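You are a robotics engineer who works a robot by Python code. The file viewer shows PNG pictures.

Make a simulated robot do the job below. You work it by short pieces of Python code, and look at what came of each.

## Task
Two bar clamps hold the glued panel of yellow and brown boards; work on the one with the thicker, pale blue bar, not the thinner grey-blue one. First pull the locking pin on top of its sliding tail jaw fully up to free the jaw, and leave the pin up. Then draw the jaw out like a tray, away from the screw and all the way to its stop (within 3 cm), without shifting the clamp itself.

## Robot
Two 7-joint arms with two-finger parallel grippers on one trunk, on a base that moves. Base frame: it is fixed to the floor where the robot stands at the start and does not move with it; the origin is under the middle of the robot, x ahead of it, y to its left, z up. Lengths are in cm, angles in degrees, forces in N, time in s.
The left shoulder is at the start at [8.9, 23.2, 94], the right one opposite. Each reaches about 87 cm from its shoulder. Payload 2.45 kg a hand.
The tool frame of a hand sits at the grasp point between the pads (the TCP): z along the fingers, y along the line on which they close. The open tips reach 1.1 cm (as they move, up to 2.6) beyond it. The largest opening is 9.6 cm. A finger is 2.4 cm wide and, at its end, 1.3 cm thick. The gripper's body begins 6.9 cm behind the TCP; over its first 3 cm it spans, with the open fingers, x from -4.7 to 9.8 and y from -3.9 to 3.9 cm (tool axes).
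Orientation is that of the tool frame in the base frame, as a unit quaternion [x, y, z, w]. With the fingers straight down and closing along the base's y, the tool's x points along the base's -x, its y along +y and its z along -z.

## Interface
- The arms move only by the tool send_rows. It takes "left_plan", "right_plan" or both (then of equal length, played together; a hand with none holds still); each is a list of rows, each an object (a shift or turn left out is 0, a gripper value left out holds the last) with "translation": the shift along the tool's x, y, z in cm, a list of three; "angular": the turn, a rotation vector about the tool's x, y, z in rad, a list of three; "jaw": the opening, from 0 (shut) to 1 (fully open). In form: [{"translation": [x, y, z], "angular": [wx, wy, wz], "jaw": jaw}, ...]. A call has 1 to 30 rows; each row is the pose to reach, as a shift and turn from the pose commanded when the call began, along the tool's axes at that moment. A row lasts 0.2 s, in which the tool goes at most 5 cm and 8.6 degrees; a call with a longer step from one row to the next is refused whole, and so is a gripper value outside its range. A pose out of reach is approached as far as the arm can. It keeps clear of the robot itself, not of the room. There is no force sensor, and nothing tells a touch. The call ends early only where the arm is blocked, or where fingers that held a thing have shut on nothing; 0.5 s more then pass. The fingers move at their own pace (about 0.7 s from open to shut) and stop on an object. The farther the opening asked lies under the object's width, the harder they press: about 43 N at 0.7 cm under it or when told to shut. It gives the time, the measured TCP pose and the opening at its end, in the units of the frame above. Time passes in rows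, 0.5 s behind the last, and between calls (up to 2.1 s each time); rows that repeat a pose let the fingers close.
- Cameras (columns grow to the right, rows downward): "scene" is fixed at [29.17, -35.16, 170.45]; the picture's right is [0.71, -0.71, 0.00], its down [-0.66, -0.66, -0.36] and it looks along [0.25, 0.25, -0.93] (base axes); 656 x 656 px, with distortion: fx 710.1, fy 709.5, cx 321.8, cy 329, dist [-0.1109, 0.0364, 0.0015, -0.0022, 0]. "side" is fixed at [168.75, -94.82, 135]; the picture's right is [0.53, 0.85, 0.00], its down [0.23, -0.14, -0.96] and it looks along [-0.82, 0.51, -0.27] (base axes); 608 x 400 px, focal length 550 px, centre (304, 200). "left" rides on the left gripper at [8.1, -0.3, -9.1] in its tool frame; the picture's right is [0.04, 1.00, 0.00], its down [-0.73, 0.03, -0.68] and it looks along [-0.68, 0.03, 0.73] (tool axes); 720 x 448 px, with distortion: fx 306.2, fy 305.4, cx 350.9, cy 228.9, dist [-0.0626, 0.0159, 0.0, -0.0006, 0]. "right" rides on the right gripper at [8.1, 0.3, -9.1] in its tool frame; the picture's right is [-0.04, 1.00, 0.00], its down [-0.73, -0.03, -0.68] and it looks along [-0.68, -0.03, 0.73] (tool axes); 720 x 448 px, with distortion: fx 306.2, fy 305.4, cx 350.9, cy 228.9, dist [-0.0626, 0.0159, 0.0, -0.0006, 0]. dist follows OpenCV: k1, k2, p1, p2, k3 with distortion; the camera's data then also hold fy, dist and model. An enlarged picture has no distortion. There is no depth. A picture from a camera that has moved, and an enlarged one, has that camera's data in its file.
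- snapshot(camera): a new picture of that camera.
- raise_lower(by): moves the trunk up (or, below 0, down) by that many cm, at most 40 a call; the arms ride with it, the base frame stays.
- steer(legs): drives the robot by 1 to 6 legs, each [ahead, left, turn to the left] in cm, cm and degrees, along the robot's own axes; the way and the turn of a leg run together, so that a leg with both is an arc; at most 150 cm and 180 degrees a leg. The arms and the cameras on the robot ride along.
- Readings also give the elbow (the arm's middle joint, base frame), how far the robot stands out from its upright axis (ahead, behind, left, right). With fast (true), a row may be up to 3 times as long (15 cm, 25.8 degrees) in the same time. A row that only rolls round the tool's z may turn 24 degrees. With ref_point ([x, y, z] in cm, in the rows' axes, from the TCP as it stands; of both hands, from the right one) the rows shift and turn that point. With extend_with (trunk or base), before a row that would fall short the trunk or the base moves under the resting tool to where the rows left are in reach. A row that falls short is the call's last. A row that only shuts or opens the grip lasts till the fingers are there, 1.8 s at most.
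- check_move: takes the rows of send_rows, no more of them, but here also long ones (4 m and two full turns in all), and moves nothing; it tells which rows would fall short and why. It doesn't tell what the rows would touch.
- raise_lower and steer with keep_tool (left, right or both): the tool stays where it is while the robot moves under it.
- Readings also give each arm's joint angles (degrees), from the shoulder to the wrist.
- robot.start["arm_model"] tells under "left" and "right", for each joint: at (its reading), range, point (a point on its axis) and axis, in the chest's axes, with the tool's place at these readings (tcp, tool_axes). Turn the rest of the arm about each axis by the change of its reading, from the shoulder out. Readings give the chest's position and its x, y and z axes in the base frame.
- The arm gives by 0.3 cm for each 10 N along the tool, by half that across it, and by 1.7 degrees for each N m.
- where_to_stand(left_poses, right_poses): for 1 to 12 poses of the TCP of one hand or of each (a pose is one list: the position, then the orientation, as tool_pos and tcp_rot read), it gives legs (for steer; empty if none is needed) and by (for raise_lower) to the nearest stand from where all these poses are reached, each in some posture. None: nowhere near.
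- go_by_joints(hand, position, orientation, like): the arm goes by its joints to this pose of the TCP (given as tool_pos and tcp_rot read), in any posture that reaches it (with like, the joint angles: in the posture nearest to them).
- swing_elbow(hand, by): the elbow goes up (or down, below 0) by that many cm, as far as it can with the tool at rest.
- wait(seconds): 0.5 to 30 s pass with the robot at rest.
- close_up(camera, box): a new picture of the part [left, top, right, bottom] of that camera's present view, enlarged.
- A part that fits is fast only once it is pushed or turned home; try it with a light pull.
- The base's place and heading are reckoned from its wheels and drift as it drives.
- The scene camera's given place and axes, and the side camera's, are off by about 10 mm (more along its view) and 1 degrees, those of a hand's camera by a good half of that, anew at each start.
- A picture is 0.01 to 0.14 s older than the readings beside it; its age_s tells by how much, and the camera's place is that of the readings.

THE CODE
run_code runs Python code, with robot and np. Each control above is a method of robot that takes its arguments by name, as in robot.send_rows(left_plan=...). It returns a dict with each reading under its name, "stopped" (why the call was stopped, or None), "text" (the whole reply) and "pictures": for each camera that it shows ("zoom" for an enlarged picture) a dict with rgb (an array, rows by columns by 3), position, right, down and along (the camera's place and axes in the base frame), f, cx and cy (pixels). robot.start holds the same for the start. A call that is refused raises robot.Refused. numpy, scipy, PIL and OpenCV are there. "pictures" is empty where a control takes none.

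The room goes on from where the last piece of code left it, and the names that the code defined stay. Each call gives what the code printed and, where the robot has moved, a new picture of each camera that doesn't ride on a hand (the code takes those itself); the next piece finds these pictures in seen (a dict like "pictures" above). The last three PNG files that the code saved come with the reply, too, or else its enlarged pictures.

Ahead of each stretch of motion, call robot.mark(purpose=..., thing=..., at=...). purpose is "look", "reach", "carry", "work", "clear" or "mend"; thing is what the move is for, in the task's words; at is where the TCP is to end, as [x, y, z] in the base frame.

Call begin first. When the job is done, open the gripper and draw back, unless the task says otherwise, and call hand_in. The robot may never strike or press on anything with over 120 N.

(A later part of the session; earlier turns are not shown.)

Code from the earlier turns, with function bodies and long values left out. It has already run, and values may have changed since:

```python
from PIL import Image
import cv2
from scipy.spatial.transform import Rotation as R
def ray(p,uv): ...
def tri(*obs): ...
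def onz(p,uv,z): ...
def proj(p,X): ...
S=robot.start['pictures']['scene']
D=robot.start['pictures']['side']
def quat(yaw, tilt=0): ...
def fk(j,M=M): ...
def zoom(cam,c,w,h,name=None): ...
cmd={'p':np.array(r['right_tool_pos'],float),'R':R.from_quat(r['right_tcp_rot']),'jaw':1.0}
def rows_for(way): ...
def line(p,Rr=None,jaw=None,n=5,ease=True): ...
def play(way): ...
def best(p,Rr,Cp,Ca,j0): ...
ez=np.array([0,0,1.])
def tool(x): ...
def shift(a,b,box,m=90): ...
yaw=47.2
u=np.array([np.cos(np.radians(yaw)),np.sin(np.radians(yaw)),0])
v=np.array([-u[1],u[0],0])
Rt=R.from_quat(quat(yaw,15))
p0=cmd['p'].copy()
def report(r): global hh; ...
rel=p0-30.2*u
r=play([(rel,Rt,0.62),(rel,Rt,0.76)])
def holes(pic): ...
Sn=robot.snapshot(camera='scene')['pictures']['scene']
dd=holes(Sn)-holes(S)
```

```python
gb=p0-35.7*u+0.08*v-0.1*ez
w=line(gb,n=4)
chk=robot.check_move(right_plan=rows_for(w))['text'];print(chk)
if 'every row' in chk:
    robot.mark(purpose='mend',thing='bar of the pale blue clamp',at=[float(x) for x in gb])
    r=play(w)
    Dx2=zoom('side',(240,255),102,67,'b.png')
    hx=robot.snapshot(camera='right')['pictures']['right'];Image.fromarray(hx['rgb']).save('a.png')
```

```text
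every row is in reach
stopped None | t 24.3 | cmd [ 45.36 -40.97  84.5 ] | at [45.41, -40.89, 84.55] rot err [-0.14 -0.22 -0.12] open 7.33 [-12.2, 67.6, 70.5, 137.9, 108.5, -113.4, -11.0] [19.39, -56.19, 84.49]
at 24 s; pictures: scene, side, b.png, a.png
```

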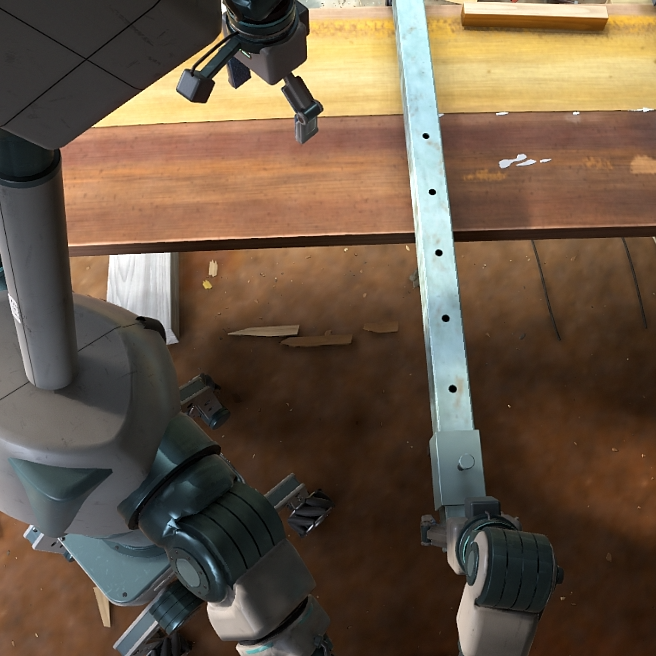

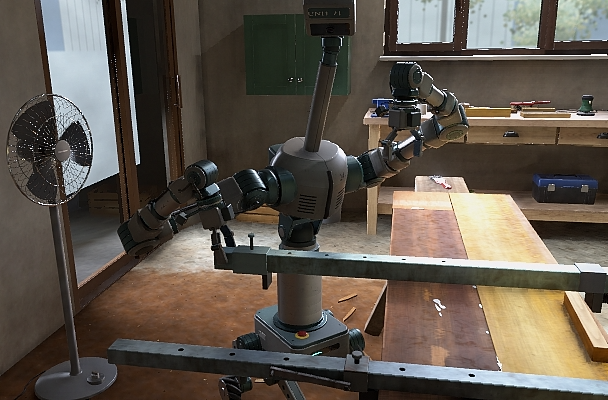

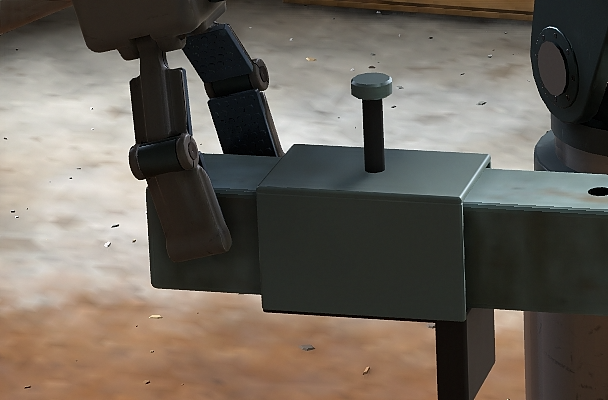

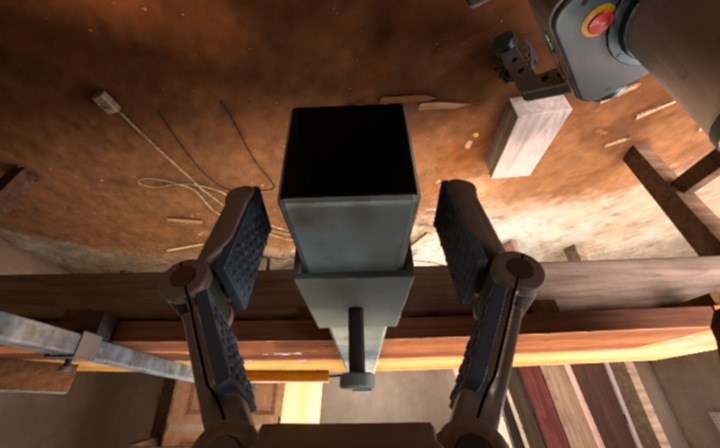

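```python
tgt=gb+1.15*u
robot.mark(purpose='mend',thing='bar of the pale blue clamp',at=[float(x) for x in tgt])
r=play([(gb,Rt,0.0)]+line(tgt,n=3))
Sn=robot.snapshot(camera='scene')['pictures']['scene']
dd=holes(Sn)-holes(S);print('along',(dd@u).round(2),'across',(dd@v).round(2))
Dx3=zoom('side',(240,255),102,67,'b.png')
for name,ws in (('up',[(cmd['p']+ez*h,Rt,None) for h in (3,6,9,12,15)]),('up+out',[(cmd['p']+ez*h-v*max(0,h-4)*0.7,Rt,None) for h in (3,6,9,12,15)])):
    print(name,robot.check_move(right_plan=rows_for(ws))['text'])
```

```text
stopped None | t 26.0 | cmd [ 46.14 -40.12  84.5 ] | at [45.83, -40.4, 84.42] rot err [-0.05  0.43 -0.13] open 4.57 [-16.3, 70.2, 72.3, 138.3, 108.8, -110.5, -9.7] [19.79, -56.62, 86.22]
along [-0.26 -0.28 -0.28 -0.28] across [-0.01 -0.02 -0.02 -0.02]
up right hand would fall short: row 5 (row 5: joint 1, 6 at its end (1 is at the shoulder); short by 1.7 cm and 0.0 degrees; another posture of the arm reaches the last pose; with extend_with the robot looks for a place from which the rows are in reach)
up+out right hand would fall short: row 5 (row 5: joint 6 at its end (1 is at the shoulder); short by 3.2 cm and 0.0 degrees; another posture of the arm reaches the last pose; with extend_with the robot looks for a place from which the rows are in reach)
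at 26 s; pictures: scene, side, b.png
```

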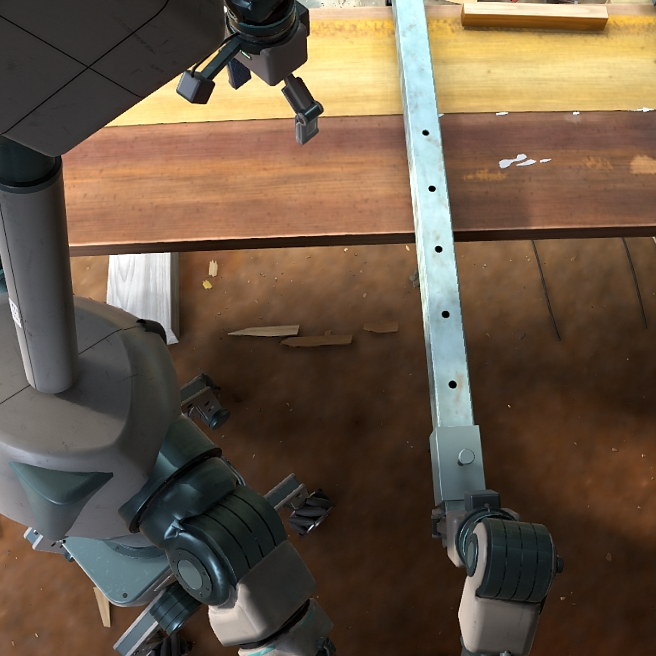

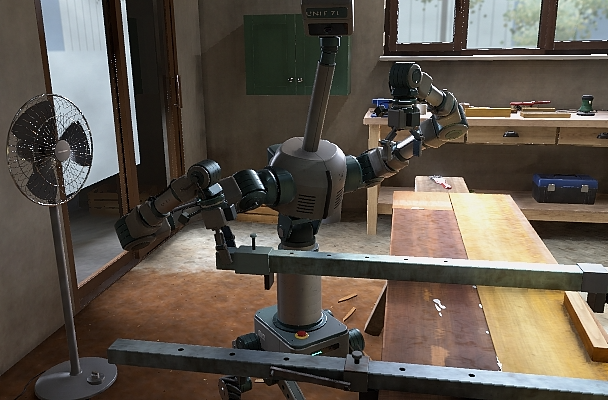

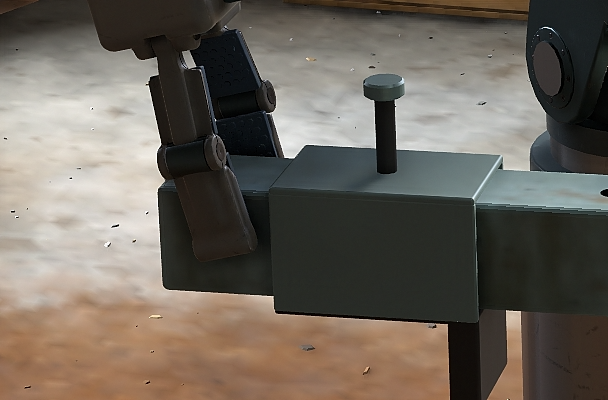

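```python
a=cmd['p']+0.27*u;b=a-0.55*u
w1=[(a,Rt,None),(a,Rt,None),(b,Rt,None),(b,Rt,0.9)]
for tl,du in ((15,4),(22,4),(30,4),(15,0)):
    hs=(2,5.5,9,12,14) if du else (2,5,8,10.5,12)
    w2=[(b+ez*h+u*du*max(0,h-7)/7,R.from_quat(quat(yaw,15+(tl-15)*h/14)),1.0) for h in hs]
    chk=robot.check_move(right_plan=rows_for(w1+w2))['text'];print(tl,du,chk)
    if 'every row' in chk: break
robot.mark(purpose='mend',thing='bar of the pale blue clamp',at=[float(x) for x in a])
r=play(w1[:1])
robot.mark(purpose='clear',thing='pale blue bar clamp',at=[float(x) for x in w2[-1][0]])
r=play(w1[2:]+w2)
Sn=robot.snapshot(camera='scene')['pictures']['scene']
dd=holes(Sn)-holes(S);print('along',(dd@u).round(2),'across',(dd@v).round(2))
Dx4=zoom('side',(240,255),102,67,'b.png')
print('jaw+pin',shift(Dx2,Dx4,(345,65,400,180)),'pin head',shift(Dx2,Dx4,(345,65,400,110)),'jaw',shift(Dx2,Dx4,(420,290,480,340)),'bar end',shift(Dx2,Dx4,(140,268,200,300)))
Dn=robot.snapshot(camera='side')['pictures']['side']
print('other clamp',shift(D,Dn,(335,350,380,395),m=10),shift(D,Dn,(100,335,160,370),m=10),'block',shift(S,Sn,(455,0,615,35),m=10))
```

```text
15 4 every row is in reach
stopped None | t 26.6 | cmd [ 46.33 -39.92  84.5 ] | at [45.92, -40.23, 84.58] rot err [-0.09  0.55 -0.08] open 4.57 [-16.4, 70.8, 71.9, 138.4, 108.7, -110.0, -9.2] [19.85, -56.53, 86.47]
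stopped None | t 28.9 | cmd [ 48.67 -37.39  98.5 ] | at [48.61, -37.47, 98.62] rot err [-0.25  0.1   0.05] open 9.56 [-7.9, 93.1, 77.6, 123.3, 125.5, -113.1, 1.2] [26.74, -57.31, 97.75]
along [0.1  0.1  0.08 0.07] across [-0.   -0.   -0.02 -0.02]
jaw+pin (21, 2, 0.96) pin head (21, 2, 0.94) jaw (21, 2, 0.96) bar end (20, 2, 0.98)
other clamp (0, 0, 0.95) (0, 0, 0.96) block (0, 0, 1.0)
at 29 s; pictures: scene, side, b.png
```

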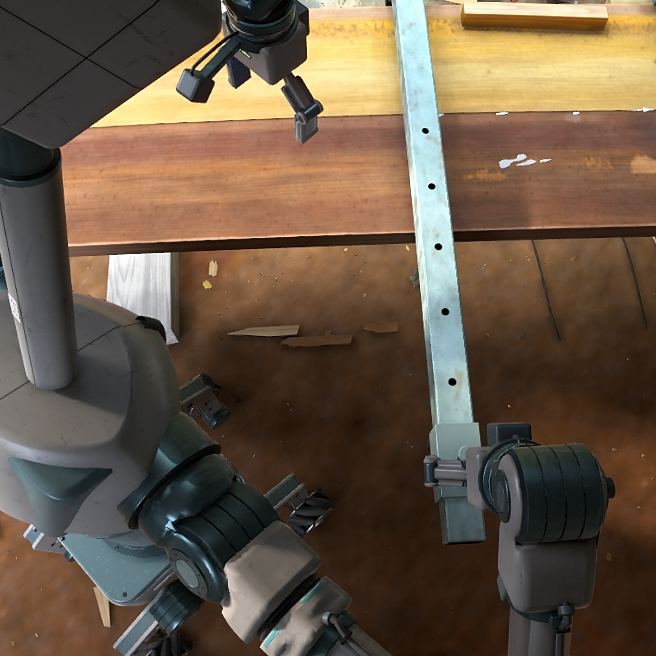

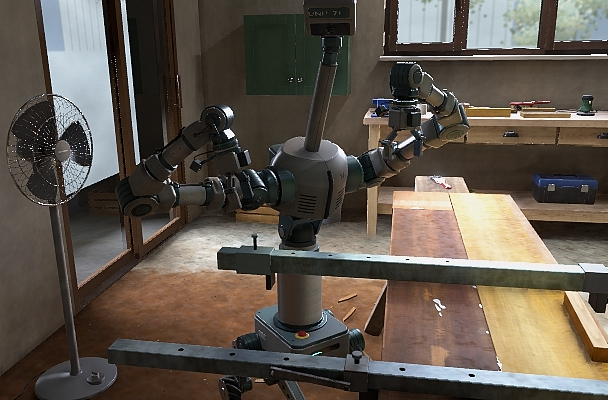

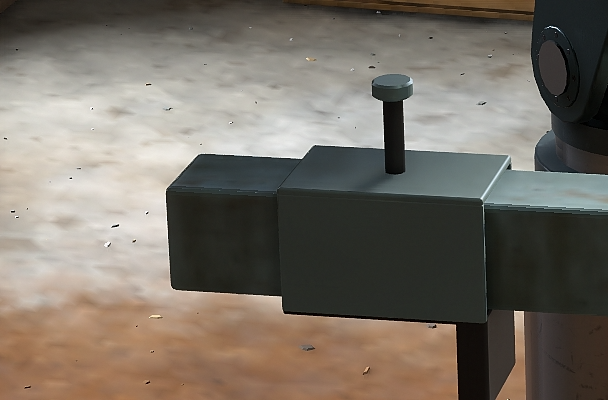

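Request:
hand_in()

```text
Handed in.
```

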